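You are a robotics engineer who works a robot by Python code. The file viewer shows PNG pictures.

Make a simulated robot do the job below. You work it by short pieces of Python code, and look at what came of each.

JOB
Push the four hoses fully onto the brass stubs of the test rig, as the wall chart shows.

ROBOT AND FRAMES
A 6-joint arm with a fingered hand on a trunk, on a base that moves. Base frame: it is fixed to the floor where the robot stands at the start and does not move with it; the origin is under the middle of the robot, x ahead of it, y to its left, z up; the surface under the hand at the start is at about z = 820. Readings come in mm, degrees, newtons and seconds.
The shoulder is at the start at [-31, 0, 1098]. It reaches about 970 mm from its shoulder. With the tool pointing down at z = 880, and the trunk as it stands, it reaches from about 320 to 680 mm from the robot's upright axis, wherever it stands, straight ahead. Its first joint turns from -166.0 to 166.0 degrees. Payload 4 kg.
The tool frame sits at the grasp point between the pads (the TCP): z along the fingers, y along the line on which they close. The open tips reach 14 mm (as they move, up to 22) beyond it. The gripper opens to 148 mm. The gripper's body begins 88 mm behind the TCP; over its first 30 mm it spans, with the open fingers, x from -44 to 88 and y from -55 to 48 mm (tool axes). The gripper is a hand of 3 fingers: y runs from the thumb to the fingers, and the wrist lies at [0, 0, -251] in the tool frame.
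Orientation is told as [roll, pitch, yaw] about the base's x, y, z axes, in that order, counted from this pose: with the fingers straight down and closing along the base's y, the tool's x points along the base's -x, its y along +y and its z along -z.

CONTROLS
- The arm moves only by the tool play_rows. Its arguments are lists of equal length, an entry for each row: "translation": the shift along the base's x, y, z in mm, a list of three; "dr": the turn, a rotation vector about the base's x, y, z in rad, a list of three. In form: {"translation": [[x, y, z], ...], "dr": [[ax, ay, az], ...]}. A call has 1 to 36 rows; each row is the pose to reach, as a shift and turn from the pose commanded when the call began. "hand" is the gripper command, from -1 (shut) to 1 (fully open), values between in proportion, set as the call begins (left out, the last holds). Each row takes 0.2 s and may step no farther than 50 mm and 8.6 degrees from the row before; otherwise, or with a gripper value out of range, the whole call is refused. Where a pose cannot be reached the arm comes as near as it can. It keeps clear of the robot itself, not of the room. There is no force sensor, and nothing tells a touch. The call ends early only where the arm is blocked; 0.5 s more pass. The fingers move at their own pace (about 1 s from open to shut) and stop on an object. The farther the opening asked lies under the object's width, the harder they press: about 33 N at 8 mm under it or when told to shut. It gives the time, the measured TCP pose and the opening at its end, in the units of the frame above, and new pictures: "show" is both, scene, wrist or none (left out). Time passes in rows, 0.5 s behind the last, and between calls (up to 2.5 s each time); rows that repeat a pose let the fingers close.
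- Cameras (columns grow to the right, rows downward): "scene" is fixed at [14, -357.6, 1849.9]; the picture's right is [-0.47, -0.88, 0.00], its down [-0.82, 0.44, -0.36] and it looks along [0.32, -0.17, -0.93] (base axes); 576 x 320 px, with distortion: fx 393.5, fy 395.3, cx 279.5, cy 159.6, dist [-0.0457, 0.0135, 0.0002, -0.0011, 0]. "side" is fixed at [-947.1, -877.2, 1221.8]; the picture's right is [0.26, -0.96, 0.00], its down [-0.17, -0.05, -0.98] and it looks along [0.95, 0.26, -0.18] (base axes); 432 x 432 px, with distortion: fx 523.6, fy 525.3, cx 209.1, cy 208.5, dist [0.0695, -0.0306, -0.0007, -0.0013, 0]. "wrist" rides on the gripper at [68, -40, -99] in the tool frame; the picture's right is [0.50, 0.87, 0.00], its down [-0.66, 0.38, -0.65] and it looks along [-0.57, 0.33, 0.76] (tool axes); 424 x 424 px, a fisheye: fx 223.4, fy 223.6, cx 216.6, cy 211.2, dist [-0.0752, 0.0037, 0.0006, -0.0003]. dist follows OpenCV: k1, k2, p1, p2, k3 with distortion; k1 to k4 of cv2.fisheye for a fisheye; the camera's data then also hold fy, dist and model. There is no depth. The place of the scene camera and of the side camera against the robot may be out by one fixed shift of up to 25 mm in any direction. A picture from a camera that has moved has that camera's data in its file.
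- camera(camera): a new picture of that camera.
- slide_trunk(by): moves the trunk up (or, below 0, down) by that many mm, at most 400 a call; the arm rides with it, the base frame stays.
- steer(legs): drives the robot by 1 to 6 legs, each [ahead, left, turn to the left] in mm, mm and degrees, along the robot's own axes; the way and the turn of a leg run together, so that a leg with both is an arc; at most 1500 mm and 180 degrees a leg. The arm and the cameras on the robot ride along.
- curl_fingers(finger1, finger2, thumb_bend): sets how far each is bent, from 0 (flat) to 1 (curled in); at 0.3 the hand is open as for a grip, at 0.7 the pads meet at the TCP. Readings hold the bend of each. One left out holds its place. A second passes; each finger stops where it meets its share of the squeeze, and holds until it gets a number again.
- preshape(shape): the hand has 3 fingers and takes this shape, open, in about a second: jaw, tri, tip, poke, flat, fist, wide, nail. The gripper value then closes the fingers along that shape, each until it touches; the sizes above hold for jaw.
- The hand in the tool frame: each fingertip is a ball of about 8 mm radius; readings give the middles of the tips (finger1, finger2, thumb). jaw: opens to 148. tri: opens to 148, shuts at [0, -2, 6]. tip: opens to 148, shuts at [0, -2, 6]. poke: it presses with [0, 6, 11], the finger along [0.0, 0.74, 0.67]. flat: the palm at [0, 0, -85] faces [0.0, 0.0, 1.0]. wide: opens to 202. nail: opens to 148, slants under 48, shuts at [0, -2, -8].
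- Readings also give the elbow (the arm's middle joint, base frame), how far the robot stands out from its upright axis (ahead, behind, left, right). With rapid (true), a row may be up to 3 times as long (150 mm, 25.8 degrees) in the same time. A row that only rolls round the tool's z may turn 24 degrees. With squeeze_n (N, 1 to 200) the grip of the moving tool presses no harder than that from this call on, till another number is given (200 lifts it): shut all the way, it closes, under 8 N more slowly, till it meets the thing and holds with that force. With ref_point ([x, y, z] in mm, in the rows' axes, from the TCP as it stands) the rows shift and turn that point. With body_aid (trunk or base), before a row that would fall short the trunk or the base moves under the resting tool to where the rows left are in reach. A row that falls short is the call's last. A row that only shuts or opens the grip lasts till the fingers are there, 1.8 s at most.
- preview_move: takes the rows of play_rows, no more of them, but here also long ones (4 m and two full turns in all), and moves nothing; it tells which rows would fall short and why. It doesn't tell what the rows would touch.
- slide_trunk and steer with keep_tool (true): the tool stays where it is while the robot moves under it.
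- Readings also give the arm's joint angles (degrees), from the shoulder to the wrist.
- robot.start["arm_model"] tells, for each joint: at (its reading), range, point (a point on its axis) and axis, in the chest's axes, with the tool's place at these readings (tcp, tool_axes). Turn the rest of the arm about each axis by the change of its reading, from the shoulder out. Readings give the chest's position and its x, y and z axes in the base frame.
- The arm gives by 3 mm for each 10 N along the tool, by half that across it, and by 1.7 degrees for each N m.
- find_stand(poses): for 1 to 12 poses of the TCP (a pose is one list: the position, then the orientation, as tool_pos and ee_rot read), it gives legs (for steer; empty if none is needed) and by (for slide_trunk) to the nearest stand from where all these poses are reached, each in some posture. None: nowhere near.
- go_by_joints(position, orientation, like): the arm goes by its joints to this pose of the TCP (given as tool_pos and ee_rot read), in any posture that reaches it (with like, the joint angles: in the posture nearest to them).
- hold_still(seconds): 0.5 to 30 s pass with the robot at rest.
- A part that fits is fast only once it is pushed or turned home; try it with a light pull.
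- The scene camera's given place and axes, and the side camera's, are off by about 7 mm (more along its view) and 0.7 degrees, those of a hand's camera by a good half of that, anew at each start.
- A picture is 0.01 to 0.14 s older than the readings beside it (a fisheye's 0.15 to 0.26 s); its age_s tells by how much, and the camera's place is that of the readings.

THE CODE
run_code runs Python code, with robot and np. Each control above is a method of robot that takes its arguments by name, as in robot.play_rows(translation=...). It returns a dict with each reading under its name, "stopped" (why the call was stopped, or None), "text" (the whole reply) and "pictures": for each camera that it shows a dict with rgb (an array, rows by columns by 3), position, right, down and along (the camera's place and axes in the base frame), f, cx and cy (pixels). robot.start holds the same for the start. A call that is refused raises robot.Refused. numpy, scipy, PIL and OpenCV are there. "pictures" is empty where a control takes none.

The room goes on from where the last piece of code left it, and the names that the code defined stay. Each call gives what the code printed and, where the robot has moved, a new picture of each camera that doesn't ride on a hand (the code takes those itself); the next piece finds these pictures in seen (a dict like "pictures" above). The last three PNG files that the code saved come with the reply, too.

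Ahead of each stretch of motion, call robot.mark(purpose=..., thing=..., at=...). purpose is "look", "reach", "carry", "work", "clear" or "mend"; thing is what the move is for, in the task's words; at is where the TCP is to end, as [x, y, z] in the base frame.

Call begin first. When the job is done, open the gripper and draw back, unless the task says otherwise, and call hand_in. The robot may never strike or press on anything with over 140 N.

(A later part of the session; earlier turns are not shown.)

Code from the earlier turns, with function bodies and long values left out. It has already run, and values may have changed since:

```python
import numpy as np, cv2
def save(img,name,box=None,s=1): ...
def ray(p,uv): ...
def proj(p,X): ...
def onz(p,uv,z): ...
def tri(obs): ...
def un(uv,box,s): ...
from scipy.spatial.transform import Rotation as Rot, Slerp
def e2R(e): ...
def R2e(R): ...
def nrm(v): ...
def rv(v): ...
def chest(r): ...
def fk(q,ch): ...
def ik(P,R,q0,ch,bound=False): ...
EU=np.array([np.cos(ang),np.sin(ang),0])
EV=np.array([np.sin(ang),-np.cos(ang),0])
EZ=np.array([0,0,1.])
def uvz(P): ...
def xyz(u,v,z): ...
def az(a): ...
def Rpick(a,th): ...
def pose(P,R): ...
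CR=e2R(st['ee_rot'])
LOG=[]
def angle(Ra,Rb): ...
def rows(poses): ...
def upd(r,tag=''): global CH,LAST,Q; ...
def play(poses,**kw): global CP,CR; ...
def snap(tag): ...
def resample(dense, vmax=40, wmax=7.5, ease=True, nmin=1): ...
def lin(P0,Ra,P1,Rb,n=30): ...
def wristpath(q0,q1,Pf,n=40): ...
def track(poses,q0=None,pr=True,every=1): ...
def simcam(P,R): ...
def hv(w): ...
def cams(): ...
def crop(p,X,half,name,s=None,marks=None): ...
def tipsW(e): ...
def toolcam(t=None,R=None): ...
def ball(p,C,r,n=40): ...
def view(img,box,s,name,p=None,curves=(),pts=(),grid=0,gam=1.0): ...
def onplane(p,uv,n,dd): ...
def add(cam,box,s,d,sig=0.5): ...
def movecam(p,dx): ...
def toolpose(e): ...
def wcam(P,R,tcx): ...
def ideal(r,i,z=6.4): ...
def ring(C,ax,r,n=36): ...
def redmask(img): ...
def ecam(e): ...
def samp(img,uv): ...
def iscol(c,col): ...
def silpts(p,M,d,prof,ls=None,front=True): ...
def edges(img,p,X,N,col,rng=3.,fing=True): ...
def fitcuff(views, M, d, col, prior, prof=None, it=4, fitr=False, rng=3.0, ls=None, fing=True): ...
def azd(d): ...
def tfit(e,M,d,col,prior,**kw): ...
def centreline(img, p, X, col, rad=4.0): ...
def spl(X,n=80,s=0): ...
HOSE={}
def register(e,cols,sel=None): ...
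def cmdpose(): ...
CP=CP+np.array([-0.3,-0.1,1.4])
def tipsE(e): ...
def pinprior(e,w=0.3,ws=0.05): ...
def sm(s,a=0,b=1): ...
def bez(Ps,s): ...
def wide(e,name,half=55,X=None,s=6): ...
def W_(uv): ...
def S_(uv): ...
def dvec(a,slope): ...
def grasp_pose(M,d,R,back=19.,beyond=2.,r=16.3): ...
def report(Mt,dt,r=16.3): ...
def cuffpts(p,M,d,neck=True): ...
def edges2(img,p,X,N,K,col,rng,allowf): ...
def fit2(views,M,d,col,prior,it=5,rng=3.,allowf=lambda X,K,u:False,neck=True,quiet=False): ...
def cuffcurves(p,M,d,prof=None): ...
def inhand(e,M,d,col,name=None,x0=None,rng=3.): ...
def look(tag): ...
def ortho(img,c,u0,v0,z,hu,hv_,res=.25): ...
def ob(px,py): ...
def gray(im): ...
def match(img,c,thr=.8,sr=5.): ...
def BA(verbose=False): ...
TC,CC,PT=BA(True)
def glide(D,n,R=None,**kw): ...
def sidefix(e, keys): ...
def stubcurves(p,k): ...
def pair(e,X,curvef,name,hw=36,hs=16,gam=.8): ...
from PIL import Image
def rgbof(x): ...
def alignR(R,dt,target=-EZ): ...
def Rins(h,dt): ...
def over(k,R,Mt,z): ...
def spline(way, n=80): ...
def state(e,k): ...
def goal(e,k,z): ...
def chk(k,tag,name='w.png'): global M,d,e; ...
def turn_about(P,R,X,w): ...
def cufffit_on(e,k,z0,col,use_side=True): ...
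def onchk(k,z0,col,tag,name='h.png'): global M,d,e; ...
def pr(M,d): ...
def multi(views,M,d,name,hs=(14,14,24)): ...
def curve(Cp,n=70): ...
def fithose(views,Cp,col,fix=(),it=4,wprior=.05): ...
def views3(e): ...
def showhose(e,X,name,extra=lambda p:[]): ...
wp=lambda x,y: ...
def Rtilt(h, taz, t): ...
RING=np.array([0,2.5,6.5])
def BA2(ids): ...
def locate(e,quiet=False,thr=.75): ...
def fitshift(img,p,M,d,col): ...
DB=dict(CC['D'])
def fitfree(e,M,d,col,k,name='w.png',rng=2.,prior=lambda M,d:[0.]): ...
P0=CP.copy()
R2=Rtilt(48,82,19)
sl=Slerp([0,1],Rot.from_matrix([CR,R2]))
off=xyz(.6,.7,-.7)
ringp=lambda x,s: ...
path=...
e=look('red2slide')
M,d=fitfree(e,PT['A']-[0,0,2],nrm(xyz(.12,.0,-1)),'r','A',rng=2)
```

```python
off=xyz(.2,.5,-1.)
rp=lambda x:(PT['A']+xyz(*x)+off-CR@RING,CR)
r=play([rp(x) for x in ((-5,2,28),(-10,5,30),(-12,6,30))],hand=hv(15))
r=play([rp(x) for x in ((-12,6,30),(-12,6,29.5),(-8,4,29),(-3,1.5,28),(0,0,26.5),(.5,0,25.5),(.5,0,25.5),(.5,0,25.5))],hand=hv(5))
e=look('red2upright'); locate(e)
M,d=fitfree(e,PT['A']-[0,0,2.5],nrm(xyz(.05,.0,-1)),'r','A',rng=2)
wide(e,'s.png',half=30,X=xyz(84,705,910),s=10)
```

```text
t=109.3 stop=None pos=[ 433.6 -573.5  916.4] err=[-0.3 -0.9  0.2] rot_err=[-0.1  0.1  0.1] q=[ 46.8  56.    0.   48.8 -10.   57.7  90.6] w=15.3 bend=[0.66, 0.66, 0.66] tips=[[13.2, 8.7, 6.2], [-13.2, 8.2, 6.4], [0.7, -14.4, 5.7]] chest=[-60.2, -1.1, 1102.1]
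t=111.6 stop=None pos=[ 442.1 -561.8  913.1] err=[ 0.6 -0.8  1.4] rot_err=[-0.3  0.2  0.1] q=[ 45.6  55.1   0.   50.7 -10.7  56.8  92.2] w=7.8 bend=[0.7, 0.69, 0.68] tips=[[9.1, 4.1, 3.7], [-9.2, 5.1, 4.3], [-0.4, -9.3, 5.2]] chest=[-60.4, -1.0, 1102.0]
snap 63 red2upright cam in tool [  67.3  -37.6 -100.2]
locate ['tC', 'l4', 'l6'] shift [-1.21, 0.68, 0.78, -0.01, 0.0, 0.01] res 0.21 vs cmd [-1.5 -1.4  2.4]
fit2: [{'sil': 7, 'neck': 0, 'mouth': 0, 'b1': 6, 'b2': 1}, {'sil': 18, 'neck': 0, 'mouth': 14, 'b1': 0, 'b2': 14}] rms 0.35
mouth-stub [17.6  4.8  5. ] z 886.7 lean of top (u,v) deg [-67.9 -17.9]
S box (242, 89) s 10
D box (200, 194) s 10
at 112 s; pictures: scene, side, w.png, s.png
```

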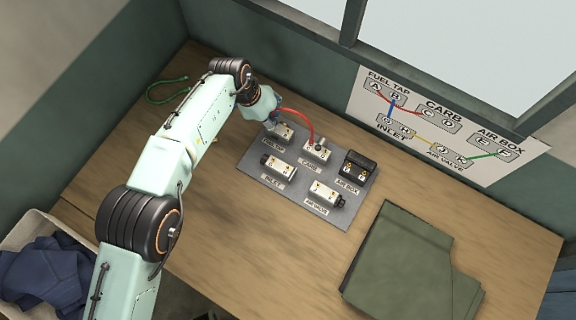

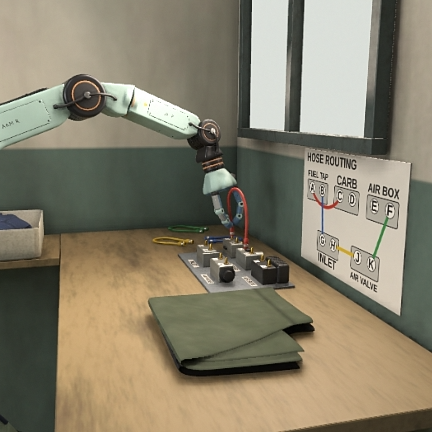

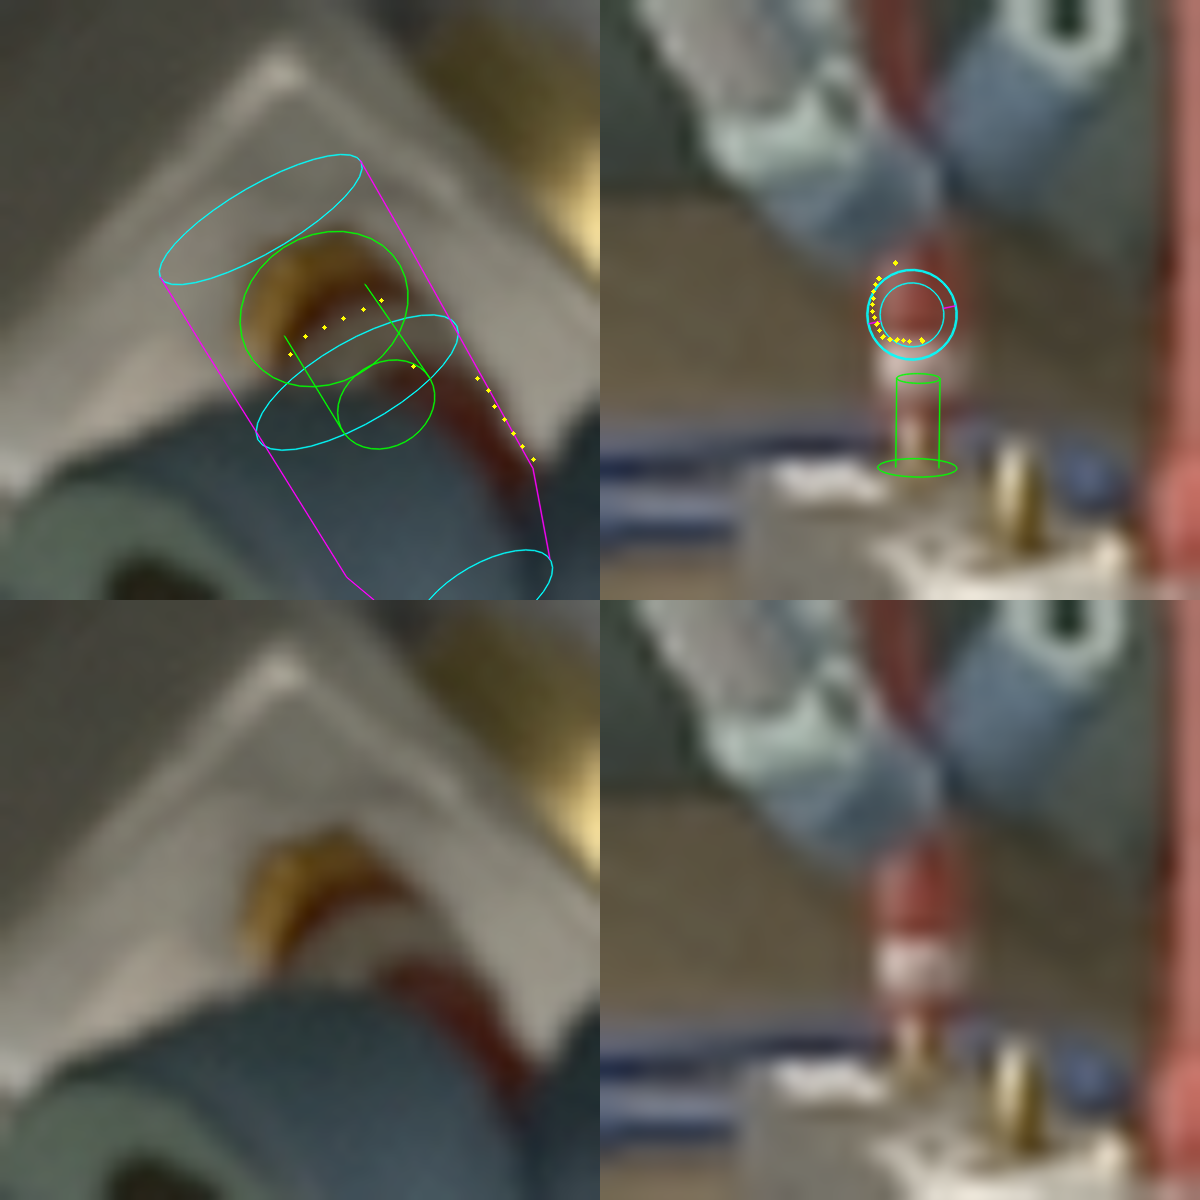

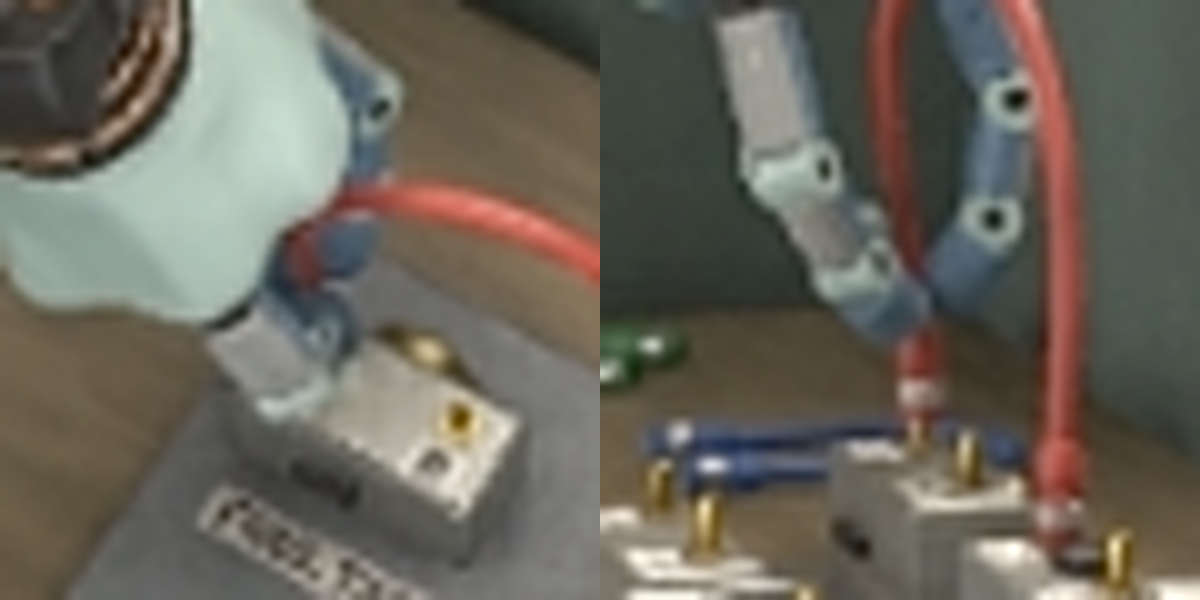

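```python
def cufffit_on(e,k,z0,col,use_side=True):
    T=PT[k].copy(); T[2]=z0
    def pr(M,d):
        t=(881-M[2])/d[2]; X=M+d*t
        return [(X[0]-PT[k][0])/.25,(X[1]-PT[k][1])/.25,d[0]/.08,d[1]/.08]
    views=[(e['p']['rgb'],e['cam'])]+([(e['D']['rgb'],DB)] if use_side else [])
    M,d,E=fit2(views,T,-EZ,col,pr,rng=2.5,neck=False)
    print('mouth',np.round(uvz(M)-uvz(PT[k]),1),'z %.1f'%M[2],'lean of top (u,v) deg',np.round(-np.degrees([d@EU,d@EV]),1))
    return M,d,E
def onshow(e,k,z0,col,name='h.png',side=True):
    global M,d
    print('toolpose vs cmd',uvz(toolpose(e)[0]-e['CP']),'tips-stub',[(uvz(t)-uvz(PT[k])*[1,1,0]).round(1).tolist() for t in e['P']+e['tips']@e['R'].T])
    M,d,E=cufffit_on(e,k,z0,col,side)
    u=proj(e['cam'],PT[k]); box=(int(u[0])-24,int(u[1])-22,int(u[0])+26,int(u[1])+28)
    a=view(e['p']['rgb'],box,12,None,e['cam'],cuffcurves(e['cam'],M,d)+stubcurves(e['cam'],k)[1:2],gam=.6)
    for j,q,n in E[0]: cv2.circle(a,tuple(int(x) for x in np.round((q-box[:2]+.5)*12-.5)),3,(255,255,0),-1)
    u=proj(CC['D'],PT[k]); bx=(int(u[0])-12,int(u[1])-15,int(u[0])+12,int(u[1])+9)
    b=view(e['D']['rgb'],bx,25,None,CC['D'],cuffcurves(CC['D'],M,d)+stubcurves(CC['D'],k)[1:2],gam=.7)
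    Image.fromarray(np.vstack([np.hstack([a,b]),np.hstack([view(e['p']['rgb'],box,12,None,gam=.6),view(e['D']['rgb'],bx,25,None,gam=.7)])])).save(name)
def onchk(k,z0,col,tag,name='h.png',side=True):
    global e
    e=look(tag); locate(e); onshow(e,k,z0,col,name,side)
onshow(e,'A',877,'r')
```

```text
toolpose vs cmd [-0.8  0.9  1.6] tips-stub [[1.2, 7.3, 913.3], [-5.6, -9.3, 909.7], [10.3, -4.6, 906.5]]
fit2: [{'sil': 6, 'neck': 0, 'mouth': 6, 'b1': 6, 'b2': 5}, {'sil': 18, 'neck': 0, 'mouth': 0, 'b1': 0, 'b2': 15}] rms 0.51
mouth [ 1.5  0.5 -5.1] z 876.6 lean of top (u,v) deg [-4.9 -4.2]
at 112 s; pictures: h.png
```

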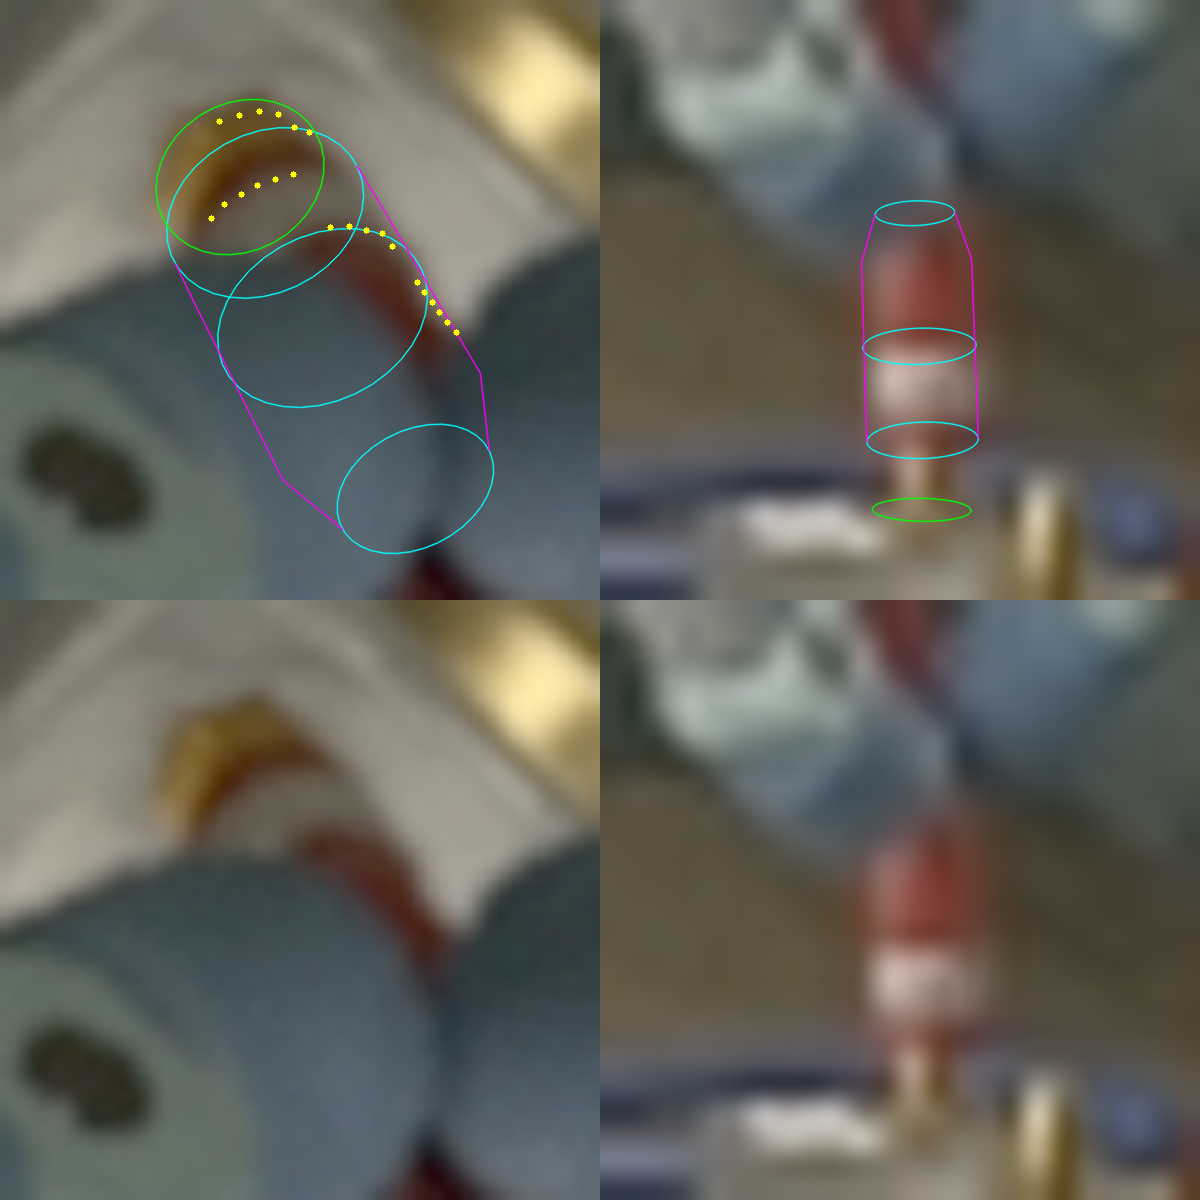

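```python
TM=np.array([0,1.3,6.7]); off=xyz(.6,.6,-.7)
def atstub(k,x,z,R=None):
    R=CR if R is None else R; T=PT[k]+xyz(x[0],x[1],0)+off; T[2]=z+off[2]; return T-R@TM
P1=atstub('A',(0,-.2),902.5); print(uvz(P1-CP))
P0=CP.copy(); r=play([(P0+(P1-P0)*s,CR) for s in (0.05,.5,1)],hand=hv(13),squeeze_n=200)
r=play([(CP,CR)]*2,hand=-1)
onchk('A',876.5,'r','A_grip')
```

```text
[-1.2  0.2 -3.9]
t=113.0 stop=None pos=[ 441.  -562.   908.6] err=[ 0.4 -0.2  0.8] rot_err=[-0.1 -0.   0.2] q=[ 45.7  55.7   0.   50.4 -10.6  56.6  92.2] w=12.8 bend=[0.66, 0.66, 0.66] tips=[[13.0, 6.8, 6.2], [-13.4, 7.3, 5.5], [0.4, -14.5, 5.6]] chest=[-60.2, -1.2, 1102.1]
t=114.0 stop=None pos=[ 441.  -561.9  909.1] err=[ 0.4 -0.1  1.3] rot_err=[-0.1 -0.   0.2] q=[ 45.7  55.6   0.   50.4 -10.6  56.6  92.2] w=3.1 bend=[0.69, 0.68, 0.69] tips=[[8.0, 5.4, 5.5], [-11.3, 4.7, 6.2], [0.4, -9.3, 5.8]] chest=[-60.3, -1.1, 1102.1]
snap 64 A_grip cam in tool [ 68.9 -38.8 -97.5]
locate ['tC', 'l4'] shift [-1.27, 0.39, 0.99, -0.02, 0.02, 0.0] res 0.73 vs cmd [-1.1 -0.9  1.6]
toolpose vs cmd [-0.2  1.2  0.6] tips-stub [[-1.6, 7.8, 907.1], [-7.1, -10.2, 902.7], [9.6, -3.1, 901.4]]
fit2: [{'sil': 1, 'neck': 0, 'mouth': 2, 'b1': 4, 'b2': 4}, {'sil': 9, 'neck': 0, 'mouth': 2, 'b1': 1, 'b2': 8}] rms 0.64
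mouth [ 0.8  0.  -5.7] z 876.0 lean of top (u,v) deg [-9.5 -3.3]
at 114 s; pictures: scene, side, h.png
```

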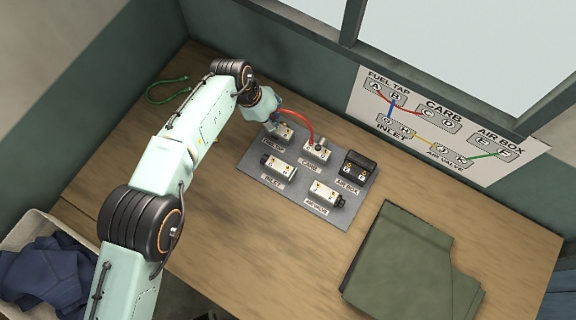

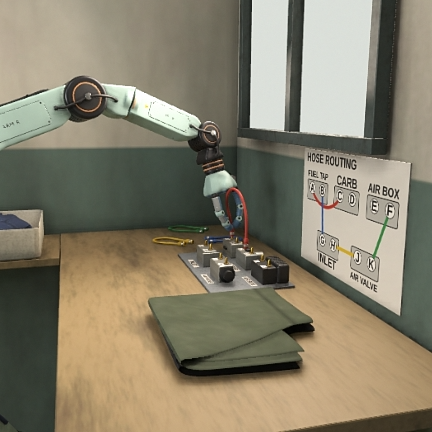

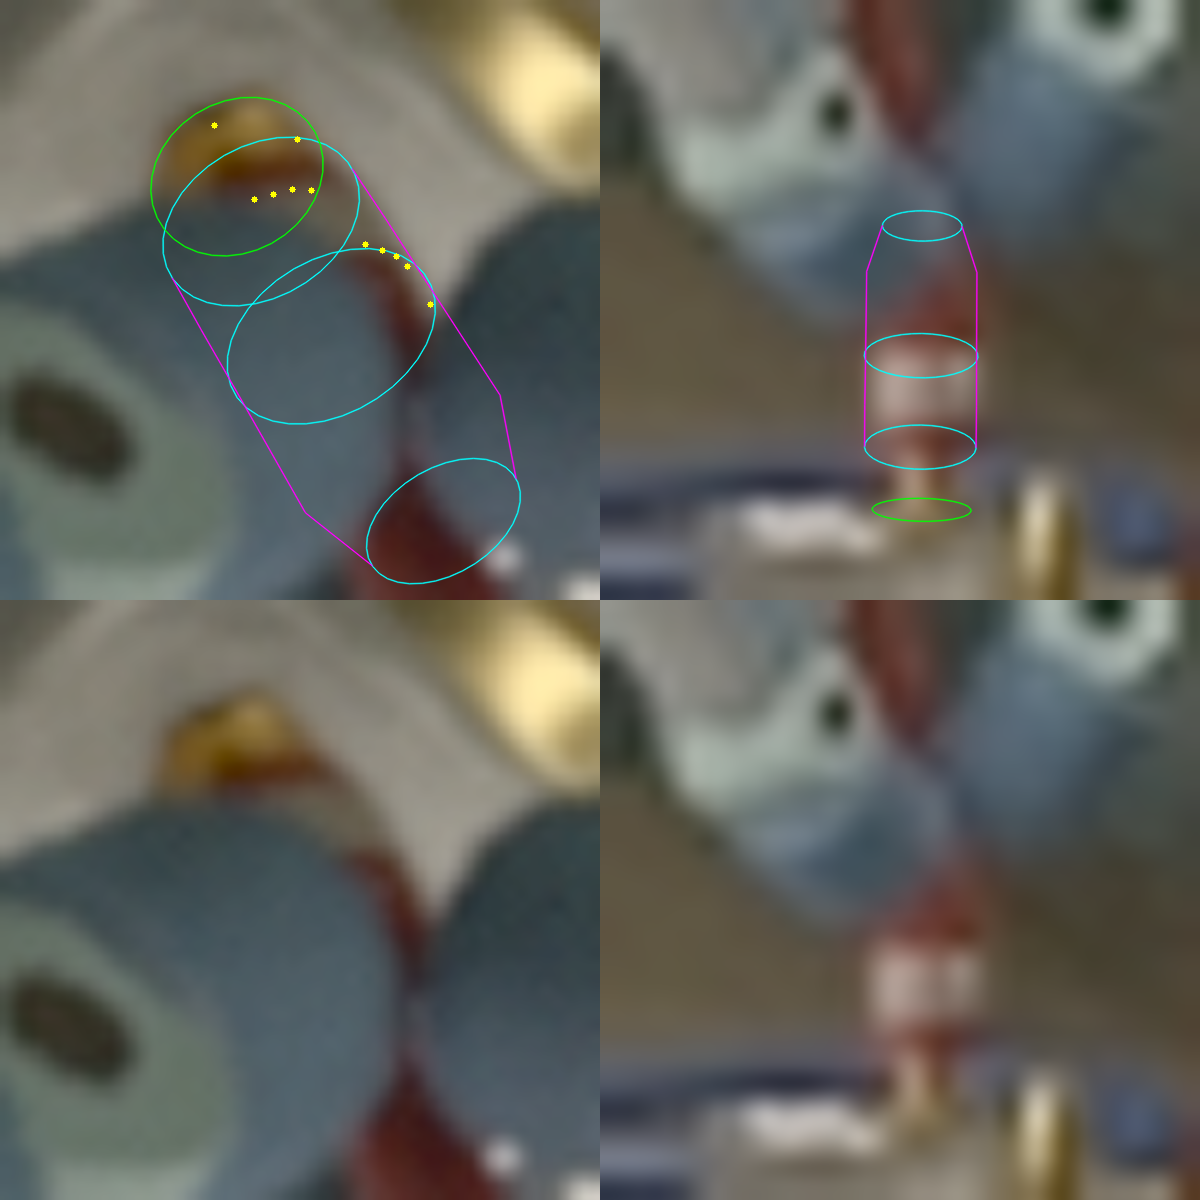

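```python
P0=CP.copy()
r=play([(P0+xyz(.5*z/19,.8*z/19,-z),CR) for z in (3,8,13,17,19,19,19)])
onchk('A',870,'r','A_push')
```

```text
t=115.9 stop=None pos=[ 442.4 -563.3  899.1] err=[ 1.  -1.1 10.3] rot_err=[-0.6 -0.2  0.1] q=[ 45.4  56.5   0.   50.5 -11.   55.4  92.8] w=5.3 bend=[0.69, 0.68, 0.69] tips=[[7.7, 5.6, 6.1], [-9.8, 7.6, 4.9], [-0.4, -7.9, 4.9]] chest=[-61.7, 1.3, 1103.2]
snap 65 A_push cam in tool [  68.6  -40.1 -100.2]
locate ['tC', 'l4'] shift [-0.66, 0.41, 0.42, -0.02, 0.01, 0.01] res 0.57 vs cmd [ 0.5 -0.8 11. ]
toolpose vs cmd [ 0.8  1.  10.6] tips-stub [[0.1, 8.6, 897.1], [-7.0, -7.5, 895.4], [10.3, -2.7, 892.9]]
fit2: [{'sil': 0, 'neck': 0, 'mouth': 0, 'b1': 0, 'b2': 0}, {'sil': 4, 'neck': 0, 'mouth': 0, 'b1': 0, 'b2': 1}] rms 0.16
mouth [ 2.7 -4.5 -7.1] z 874.6 lean of top (u,v) deg [-19.2  31.8]
at 116 s; pictures: scene, side, h.png
```

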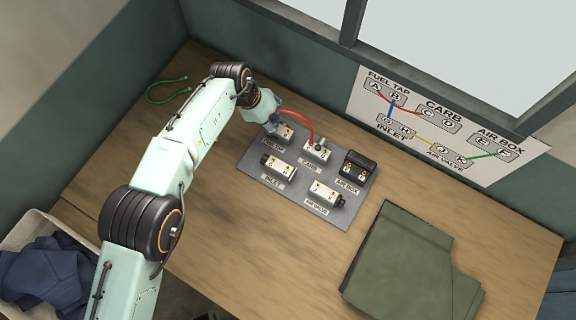

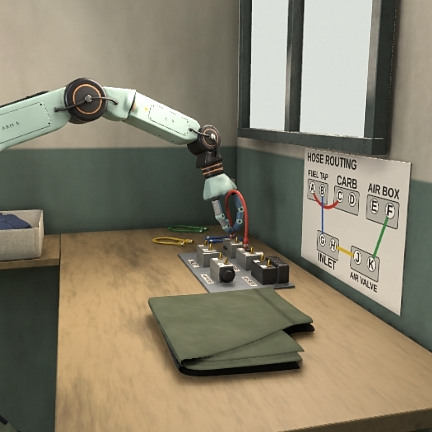

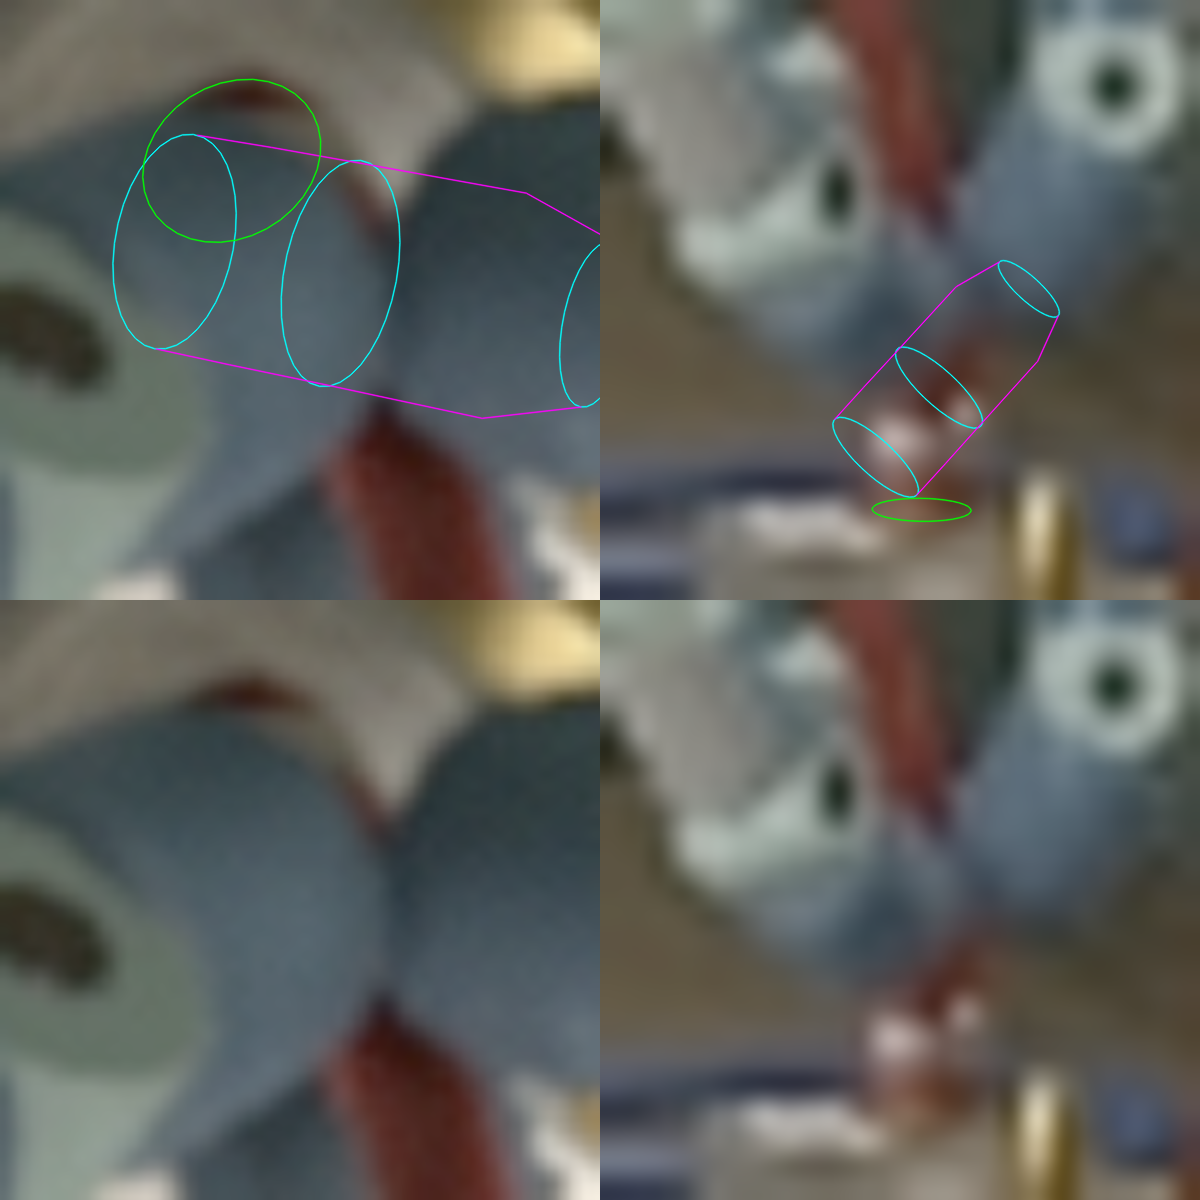

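```python
P0=CP.copy(); Pn=P0+xyz(0,-.3,15.3)
r=play([(P0+(Pn-P0)*s,CR) for s in (.3,.7,1,1,1)])
e=look('A_pull'); locate(e)
def seated(e,k,name='h.png',z=869.4):
    Ms=PT[k].copy(); Ms[2]=z
    print('toolpose vs cmd',uvz(toolpose(e)[0]-e['CP']),'tips-stub',[(uvz(t)-uvz(PT[k])*[1,1,0]).round(1).tolist() for t in e['P']+e['tips']@e['R'].T])
    u=proj(e['cam'],PT[k]); box=(int(u[0])-24,int(u[1])-22,int(u[0])+26,int(u[1])+28)
    u=proj(CC['D'],PT[k]); bx=(int(u[0])-12,int(u[1])-15,int(u[0])+12,int(u[1])+9)
    Image.fromarray(np.vstack([np.hstack([view(e['p']['rgb'],box,12,None,e['cam'],cuffcurves(e['cam'],Ms,-EZ),gam=.6),view(e['D']['rgb'],bx,25,None,CC['D'],cuffcurves(CC['D'],Ms,-EZ),gam=.7)]),np.hstack([view(e['p']['rgb'],box,12,None,gam=.6),view(e['D']['rgb'],bx,25,None,gam=.7)])])).save(name)
seated(e,'A')
```

```text
t=117.1 stop=None pos=[ 441.1 -563.1  903.8] err=[-0.2 -1.1 -0.3] rot_err=[-0.1  0.   0.1] q=[ 45.6  55.8   0.   50.8 -10.6  56.   92.3] w=2.6 bend=[0.69, 0.68, 0.69] tips=[[7.9, 3.4, 7.0], [-10.4, 6.1, 6.4], [0.0, -9.2, 6.3]] chest=[-60.0, -0.2, 1103.1]
snap 66 A_pull cam in tool [ 68.2 -40.2 -99.7]
locate ['tC', 'l4'] shift [-0.17, 0.4, -0.18, -0.01, -0.01, 0.01] res 0.46 vs cmd [ 0.  -0.9 -0.4]
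toolpose vs cmd [-0.1  0.6 -0.2] tips-stub [[1.6, 7.9, 899.5], [-6.5, -8.6, 897.4], [10.9, -2.8, 895.3]]
at 117 s; pictures: scene, side, h.png
```

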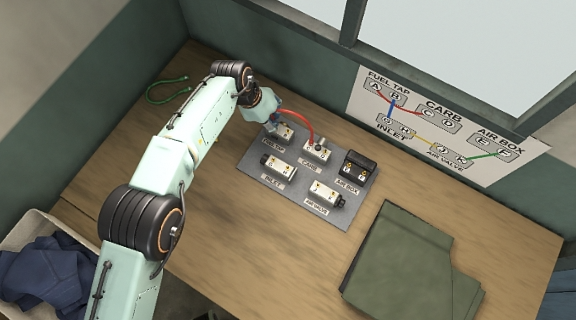

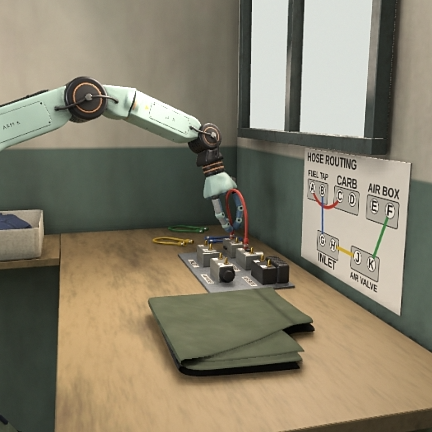

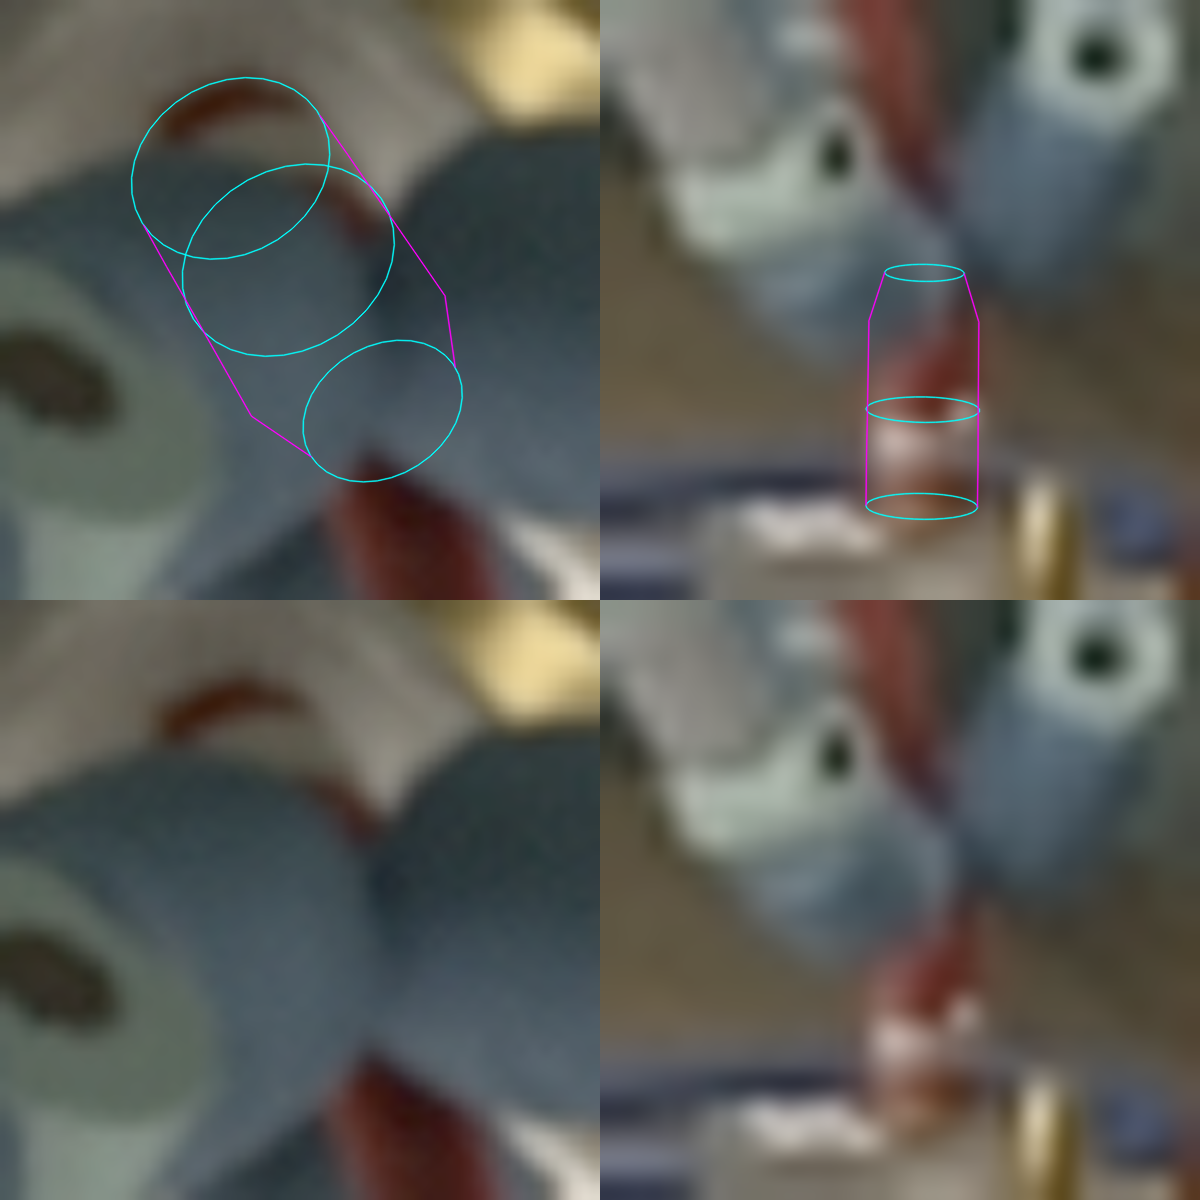

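```python
for c in HOSE:
    H=np.array(HOSE[c]); print(c,H.shape); print(np.array([uvz(x) for x in H[::max(1,len(H)//12)]]).round(0).tolist(), uvz(H[-1]).round(0))
for i,x in enumerate(LOG[:32]): print(i,x['tag'],uvz(x['CP']),'h %.0f'%azd(-x['CR'][:,1]),np.round(x['tips'],0).tolist(), np.round(x['MP']-x['CP'],1))
```

```text
r (70, 3)
[[356.0, 447.0, 824.0], [340.0, 435.0, 824.0], [324.0, 422.0, 824.0], [308.0, 410.0, 824.0], [289.0, 400.0, 824.0], [269.0, 396.0, 824.0], [249.0, 400.0, 824.0], [235.0, 414.0, 824.0], [233.0, 434.0, 824.0], [242.0, 452.0, 824.0], [259.0, 464.0, 824.0], [278.0, 471.0, 824.0], [299.0, 473.0, 824.0], [319.0, 477.0, 824.0]] [335. 482. 824.]
y (70, 3)
[[257.0, 618.0, 824.0], [269.0, 608.0, 824.0], [283.0, 600.0, 824.0], [297.0, 590.0, 824.0], [308.0, 579.0, 824.0], [315.0, 564.0, 824.0], [315.0, 548.0, 824.0], [308.0, 534.0, 824.0], [294.0, 527.0, 824.0], [278.0, 528.0, 824.0], [264.0, 536.0, 824.0], [254.0, 548.0, 824.0], [245.0, 563.0, 824.0], [237.0, 577.0, 824.0]] [230. 587. 824.]
g (70, 3)
[[416.0, 708.0, 824.0], [428.0, 695.0, 824.0], [443.0, 685.0, 824.0], [457.0, 675.0, 824.0], [469.0, 661.0, 824.0], [475.0, 643.0, 824.0], [473.0, 626.0, 824.0], [462.0, 612.0, 824.0], [446.0, 606.0, 824.0], [429.0, 610.0, 824.0], [415.0, 620.0, 824.0], [404.0, 635.0, 824.0], [398.0, 652.0, 824.0], [391.0, 668.0, 824.0]] [384. 681. 824.]
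b (70, 3)
[[268.0, 714.0, 824.0], [270.0, 727.0, 824.0], [273.0, 741.0, 824.0], [275.0, 755.0, 824.0], [273.0, 769.0, 824.0], [268.0, 782.0, 824.0], [257.0, 791.0, 824.0], [243.0, 794.0, 824.0], [230.0, 789.0, 824.0], [221.0, 779.0, 824.0], [216.0, 765.0, 824.0], [216.0, 751.0, 824.0], [220.0, 738.0, 824.0], [225.0, 724.0, 824.0]] [227. 713. 824.]
0 start [-122.1  366.8 1148. ] h -90 [[72.0, 41.0, 6.0], [-71.0, 41.0, 6.0], [-0.0, -82.0, 6.0]] [0. 0. 0.]
1 way1 [  97.9  402.6 1084.1] h 138 [[72.0, 41.0, 6.0], [-71.0, 41.0, 6.0], [-0.0, -82.0, 6.0]] [ 0.4 -2.7  2.5]
2 hover r1 [354.6 444.4 902. ] h -2 [[22.0, 12.0, 6.0], [-22.0, 12.0, 7.0], [0.0, -25.0, 7.0]] [ 1.3 -0.8  0.1]
3 over r1 [368.2 453.9 855.6] h -2 [[18.0, 9.0, 6.0], [-18.0, 10.0, 6.0], [1.0, -21.0, 6.0]] [-0.9  0.9  1. ]
4 down r1 [368.3 453.2 836.9] h -1 [[18.0, 10.0, 6.0], [-19.0, 9.0, 6.0], [1.0, -21.0, 6.0]] [-0.1 -1.5  1.8]
5 shut r1 [368.3 453.2 837.3] h -1 [[10.0, 0.0, 5.0], [-9.0, -1.0, 5.0], [0.0, 0.0, 1.0]] [-0.  -1.6  0.9]
6 reopen r1 [368.3 453.2 837.3] h -1 [[19.0, 10.0, 5.0], [-19.0, 10.0, 5.0], [0.0, -22.0, 6.0]] [ 0.4 -1.4  1.8]
7 pinch r1 [368.3 453.2 837.3] h -1 [[15.0, 7.0, 8.0], [-14.0, 7.0, 8.0], [0.0, -22.0, 6.0]] [-1.  -1.1  2.3]
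8 lift r1 [368.3 453.2 877.3] h -1 [[15.0, 8.0, 9.0], [-14.0, 8.0, 9.0], [0.0, -22.0, 6.0]] [-1.3 -2.   2.2]
9 down2 r1 [367.6 452.2 841.3] h -1 [[19.0, 11.0, 6.0], [-19.0, 11.0, 6.0], [0.0, -22.0, 6.0]] [-1.6  0.4 -0.7]
10 pinch2 r1 [367.6 452.2 841.3] h -1 [[8.0, 2.0, 7.0], [-10.0, 3.0, 6.0], [0.0, -22.0, 6.0]] [-1.7  0.4 -0.7]
11 reopen2 r1 [367.6 452.2 841.3] h -1 [[19.0, 10.0, 6.0], [-19.0, 10.0, 6.0], [-0.0, -21.0, 6.0]] [-1.7  0.4 -0.8]
12 pinch3 r1 [367.6 452.2 841.3] h -1 [[14.0, 8.0, 6.0], [-14.0, 7.0, 6.0], [-0.0, -21.0, 6.0]] [-1.7  0.4 -0.8]
13 lower r1 [369.7 453.5 838.3] h -1 [[13.0, 7.0, 6.0], [-14.0, 6.0, 6.0], [-0.0, -21.0, 6.0]] [-0.7  0.1 -0.8]
14 pinch4 r1 [369.7 453.5 838.3] h -1 [[12.0, 7.0, 8.0], [-12.0, 7.0, 7.0], [-0.0, -21.0, 6.0]] [-1.2 -0.   0.2]
15 lift2 r1 [369.7 453.5 858.3] h -1 [[12.0, 7.0, 8.0], [-11.0, 8.0, 8.0], [-0.0, -21.0, 6.0]] [-0.9 -0.9  0.8]
16 carry1 [343.5 462.9 962.9] h 12 [[8.0, 5.0, 6.0], [-8.0, 4.0, 7.0], [-0.0, -21.0, 6.0]] [-0.5 -0.5 -0.6]
17 nail hover [238.3 412.3 862. ] h 4 [[20.0, 12.0, -8.0], [-20.0, 12.0, -8.0], [0.0, -25.0, -8.0]] [-0.8  0.1 -0.6]
18 nail down [229.7 410.6 822. ] h 4 [[20.0, 12.0, -8.0], [-20.0, 11.0, -8.0], [0.0, -23.0, -9.0]] [ 0.5 -1.1  0.1]
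19 nail shut [229.7 410.6 820.5] h 4 [[10.0, 6.0, -7.0], [-9.0, 5.0, -6.0], [0.0, -11.0, -6.0]] [-0.   1.   1.1]
20 nail lift [229.7 410.6 858.5] h 4 [[10.0, 6.0, -7.0], [-9.0, 5.0, -7.0], [0.0, -11.0, -6.0]] [ 0.4 -1.6  0.3]
21 over cloth [-372.  475.  866.] h 31 [[10.0, 6.0, -7.0], [-9.0, 5.0, -7.0], [0.0, -11.0, -6.0]] [-0.   0.6  0.4]
22 on cloth [-379.  475.  849.] h 31 [[10.0, 6.0, -7.0], [-9.0, 5.0, -7.0], [0.0, -11.0, -6.0]] [ 1.4 -0.8  3.8]
23 released [-365.  470.  905.] h 31 [[68.0, 39.0, 8.0], [-69.0, 40.0, 8.0], [-1.0, -80.0, 7.0]] [ 2.1 -1.3  1.6]
24 pre r1 [-246.6  446.9  876.2] h 26 [[20.0, 12.0, 7.0], [-19.0, 11.0, 6.0], [-0.0, -24.0, 6.0]] [0.4 0.9 0.6]
25 at r1 [-241.2  447.8  839. ] h 30 [[19.0, 11.0, 6.0], [-19.0, 11.0, 6.0], [0.0, -22.0, 6.0]] [ 0.8 -0.4  2.3]
26 grip r1 [-241.2  447.   837.4] h 30 [[12.0, 6.0, 4.0], [-12.0, 5.0, 5.0], [0.0, -13.0, 3.0]] [-0.4 -0.7  1.5]
27 lift3 r1 [-231.2  447.   887.4] h 30 [[11.0, 6.0, 5.0], [-11.0, 5.0, 5.0], [-0.0, -8.0, 4.0]] [-0.3  0.3  0.2]
28 wedge r1 [-231.2  447.   887.4] h 30 [[11.0, 5.0, 8.0], [-11.0, 5.0, 9.0], [-0.0, -13.0, 7.0]] [-0.4  0.3 -0.1]
29 carry r1 [ -40.  560. 1010.] h 121 [[12.0, 4.0, 10.0], [-11.0, 5.0, 9.0], [-0.0, -13.0, 6.0]] [ 0.2 -2.2 -0.5]
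30 over A [   7.  690. 1015.] h 135 [[13.0, 3.0, 9.0], [-11.0, 5.0, 9.0], [-0.0, -13.0, 6.0]] [-0.1 -0.6  1.6]
31 free over A [ 30.4 736.1 997.4] h 135 [[11.0, 3.0, 8.0], [-11.0, 5.0, 9.0], [0.0, -12.0, 5.0]] [-0.2 -1.4  0.2]
at 117 s; pictures: none, as the robot has not moved
```

```python
Ry=Rpick(78,0); Py=xyz(308,534,862)-Ry@np.array([0,-7,0])
Rm=Slerp([0,1],Rot.from_matrix([CR,Ry]))
way=[(CP+[0,0,.5],CR),(CP+az(45)*22+EZ*6,CR),(CP+az(55)*62+EZ*14,Rm(.12).as_matrix()),(xyz(235,610,905),Rm(.6).as_matrix()),(Py+[0,0,12]-az(80)*14,Rm(.95).as_matrix()),(Py,Ry)]
path=[(CP,CR)]+resample(spline(way),vmax=42,wmax=7)
track(path,every=3)
robot.mark(purpose='clear',thing='red hose on stub A',at=[float(x) for x in path[3][0]])
r=play(path[:4],hand=hv(28))
robot.mark(purpose='reach',thing='bend of the yellow hose',at=[float(x) for x in Py-[0,0,41]])
r=play(path[4:])
upd(robot.preshape(shape='nail'))
e=look('y hover'); locate(e)
Image.fromarray(e['p']['rgb']).resize((1060,1060),Image.LANCZOS).save('w.png')
wide(e,'s.png',half=40,X=xyz(30,705,910),s=8)
```

```text
0 tcp [ 87.6 709.1 904.1] z [-2.1  2.5 -9.5] q [ 45.6  55.7   0.   50.9 -10.7  56.1  92.5] e 0.0 wrist [ 139.1  645.8 1141.1] elb [  71.3  319.4 1239.8]
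3 tcp [161.1 671.8 918.5] z [-1.5  2.1 -9.7] q [40.3 52.1  0.  53.8 -7.5 58.9 89.2] e 0.0 wrist [ 198.7  619.5 1160.8] elb [  99.6  300.9 1258.6]
6 tcp [252.2 593.5 898.5] z [-0.5  0.9 -9.9] q [33.1 48.4  0.  62.3 -0.3 58.4 79. ] e 0.0 wrist [ 265.2  570.  1147.8] elb [ 133.1  275.3 1276.5]
9 tcp [303.2 539.1 862. ] z [  0.  -0. -10.] q [28.6 49.3  0.  66.1  5.  56.9 71. ] e 0.0 wrist [ 303.2  539.1 1112.7] elb [ 155.3  266.3 1269.5]
t=119.0 stop=None pos=[ 482.9 -497.   921. ] err=[-2.  -5.   2.5] rot_err=[-0.2  0.1  0. ] q=[40.6 52.3  0.  53.  -7.5 59.4 88.8] w=27.6 bend=[0.63, 0.63, 0.63] tips=[[19.3, 11.8, 5.5], [-19.2, 10.9, 6.1], [0.2, -22.0, 5.7]] chest=[-60.4, 0.1, 1103.1]
t=120.7 stop=None pos=[ 539.1 -304.1  862. ] err=[1.  0.9 0. ] rot_err=[-0.   0.   0.2] q=[28.5 49.4  0.  65.8  5.  57.2 70.9] w=27.6 bend=[0.63, 0.63, 0.63] tips=[[19.3, 11.8, 5.5], [-19.2, 10.9, 6.1], [0.2, -22.0, 5.7]] chest=[-60.4, 0.2, 1103.2]
t=121.6 stop=None pos=[ 539.2 -304.4  861.9] err=[ 1.1  0.6 -0.1] rot_err=[ 0.1 -0.   0.2] q=[28.5 49.5  0.  65.7  5.1 57.2 70.9] w=139.3 bend=[0.31, 0.31, 0.32] tips=[[68.9, 39.5, 6.2], [-68.8, 40.7, 6.0], [0.5, -80.9, 5.8]] chest=[-60.3, 0.1, 1103.2]
snap 67 y hover cam in tool [ 67.8 -37.8 -98.3]
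locate [] shift [0.0, 0.0, 0.0, 0.0, 0.0, 0.0] res None vs cmd [ 0.7 -1.  -0.4]
S box (250, 89) s 8
D box (196, 188) s 8
at 122 s; pictures: scene, side, w.png, s.png
```

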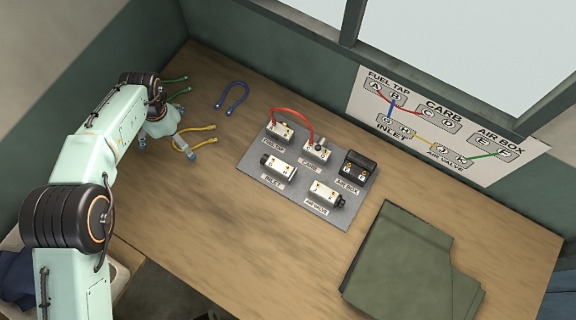

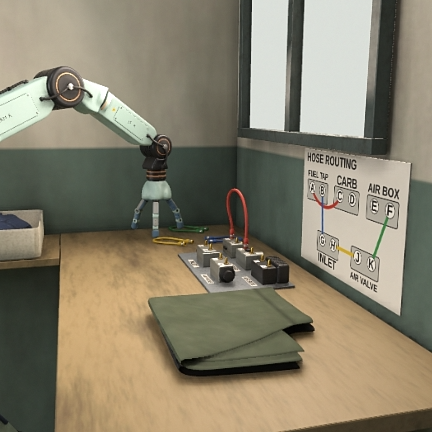

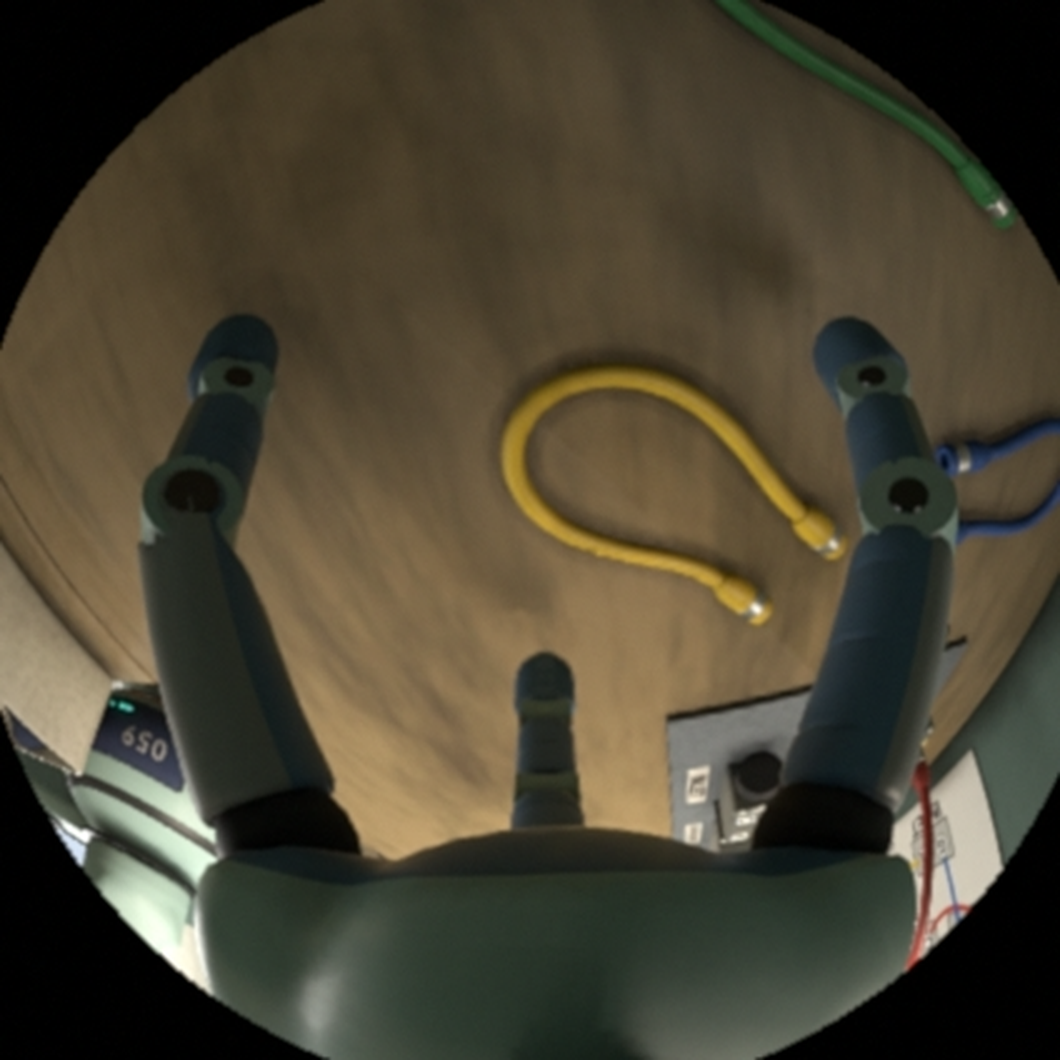

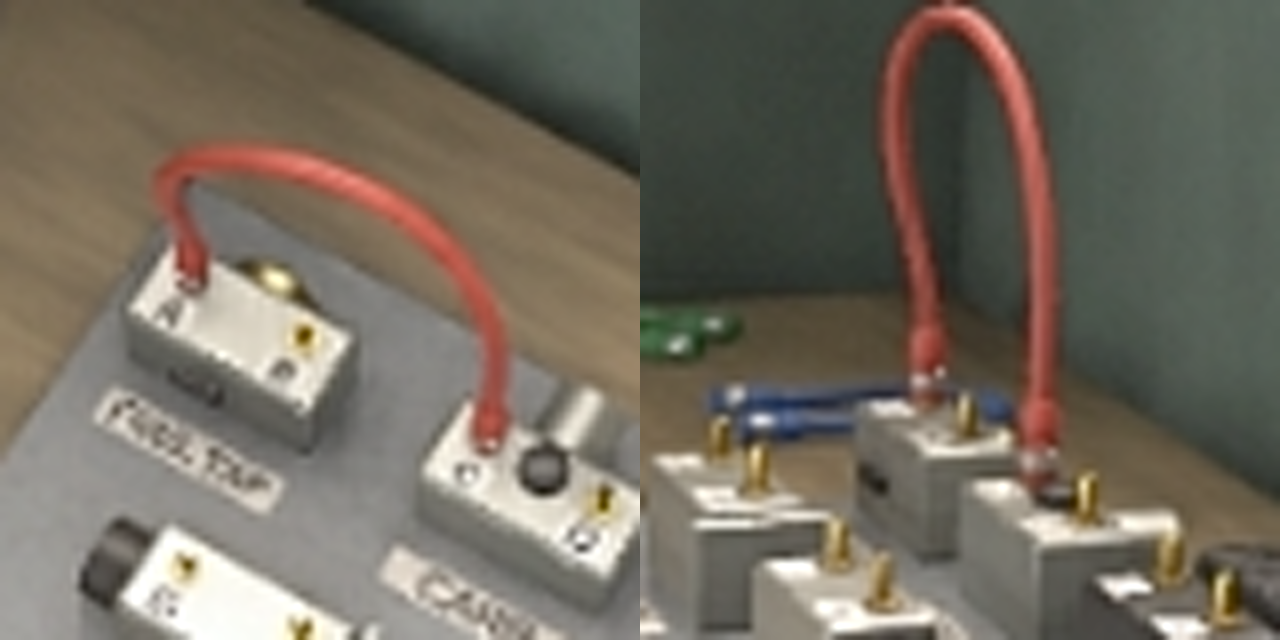

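```python
def flat(e,H,col,z=824.,it=3):
    X=np.array(H).copy()
    for k in range(it):
        o=centreline(e['p']['rgb'],e['cam'],X,col); idx=[i for i,q,w in o]; Y=np.array([onz(e['cam'],q,z) for i,q,w in o])
        D=Y-X[idx]; X=X+np.array([np.polyval(np.polyfit(idx,D[:,j],5),np.clip(np.arange(len(X)),idx[0],idx[-1])) for j in range(3)]).T
    print('pts',len(idx),'half width',np.round(np.median([w for i,q,w in o]),2))
    return X
def apex(X):
    mid=(X[0]+X[-1])/2; i=np.argmax(np.linalg.norm(X-mid,axis=1)); c=X[len(X)//2-8:len(X)//2+8].mean(0); a=nrm((mid-c)*[1,1,0])
    i=np.argmin(X@a); return X[i],azd(a)
Xy=flat(e,HOSE['y'],'y'); Ay,hy=apex(Xy); print(uvz(Ay),hy, 'shift',uvz((Xy-HOSE['y']).mean(0)))
Image.fromarray(view(e['p']['rgb'],(180,130,360,270),5,None,e['cam'],[Xy],pts=[Ay],gam=.8)).save('w.png')
```

```text
pts 70 half width 3.87
[307.4 533.  824. ] -104.09627800213543 shift [-1.5 -1.2  0. ]
at 122 s; pictures: w.png
```

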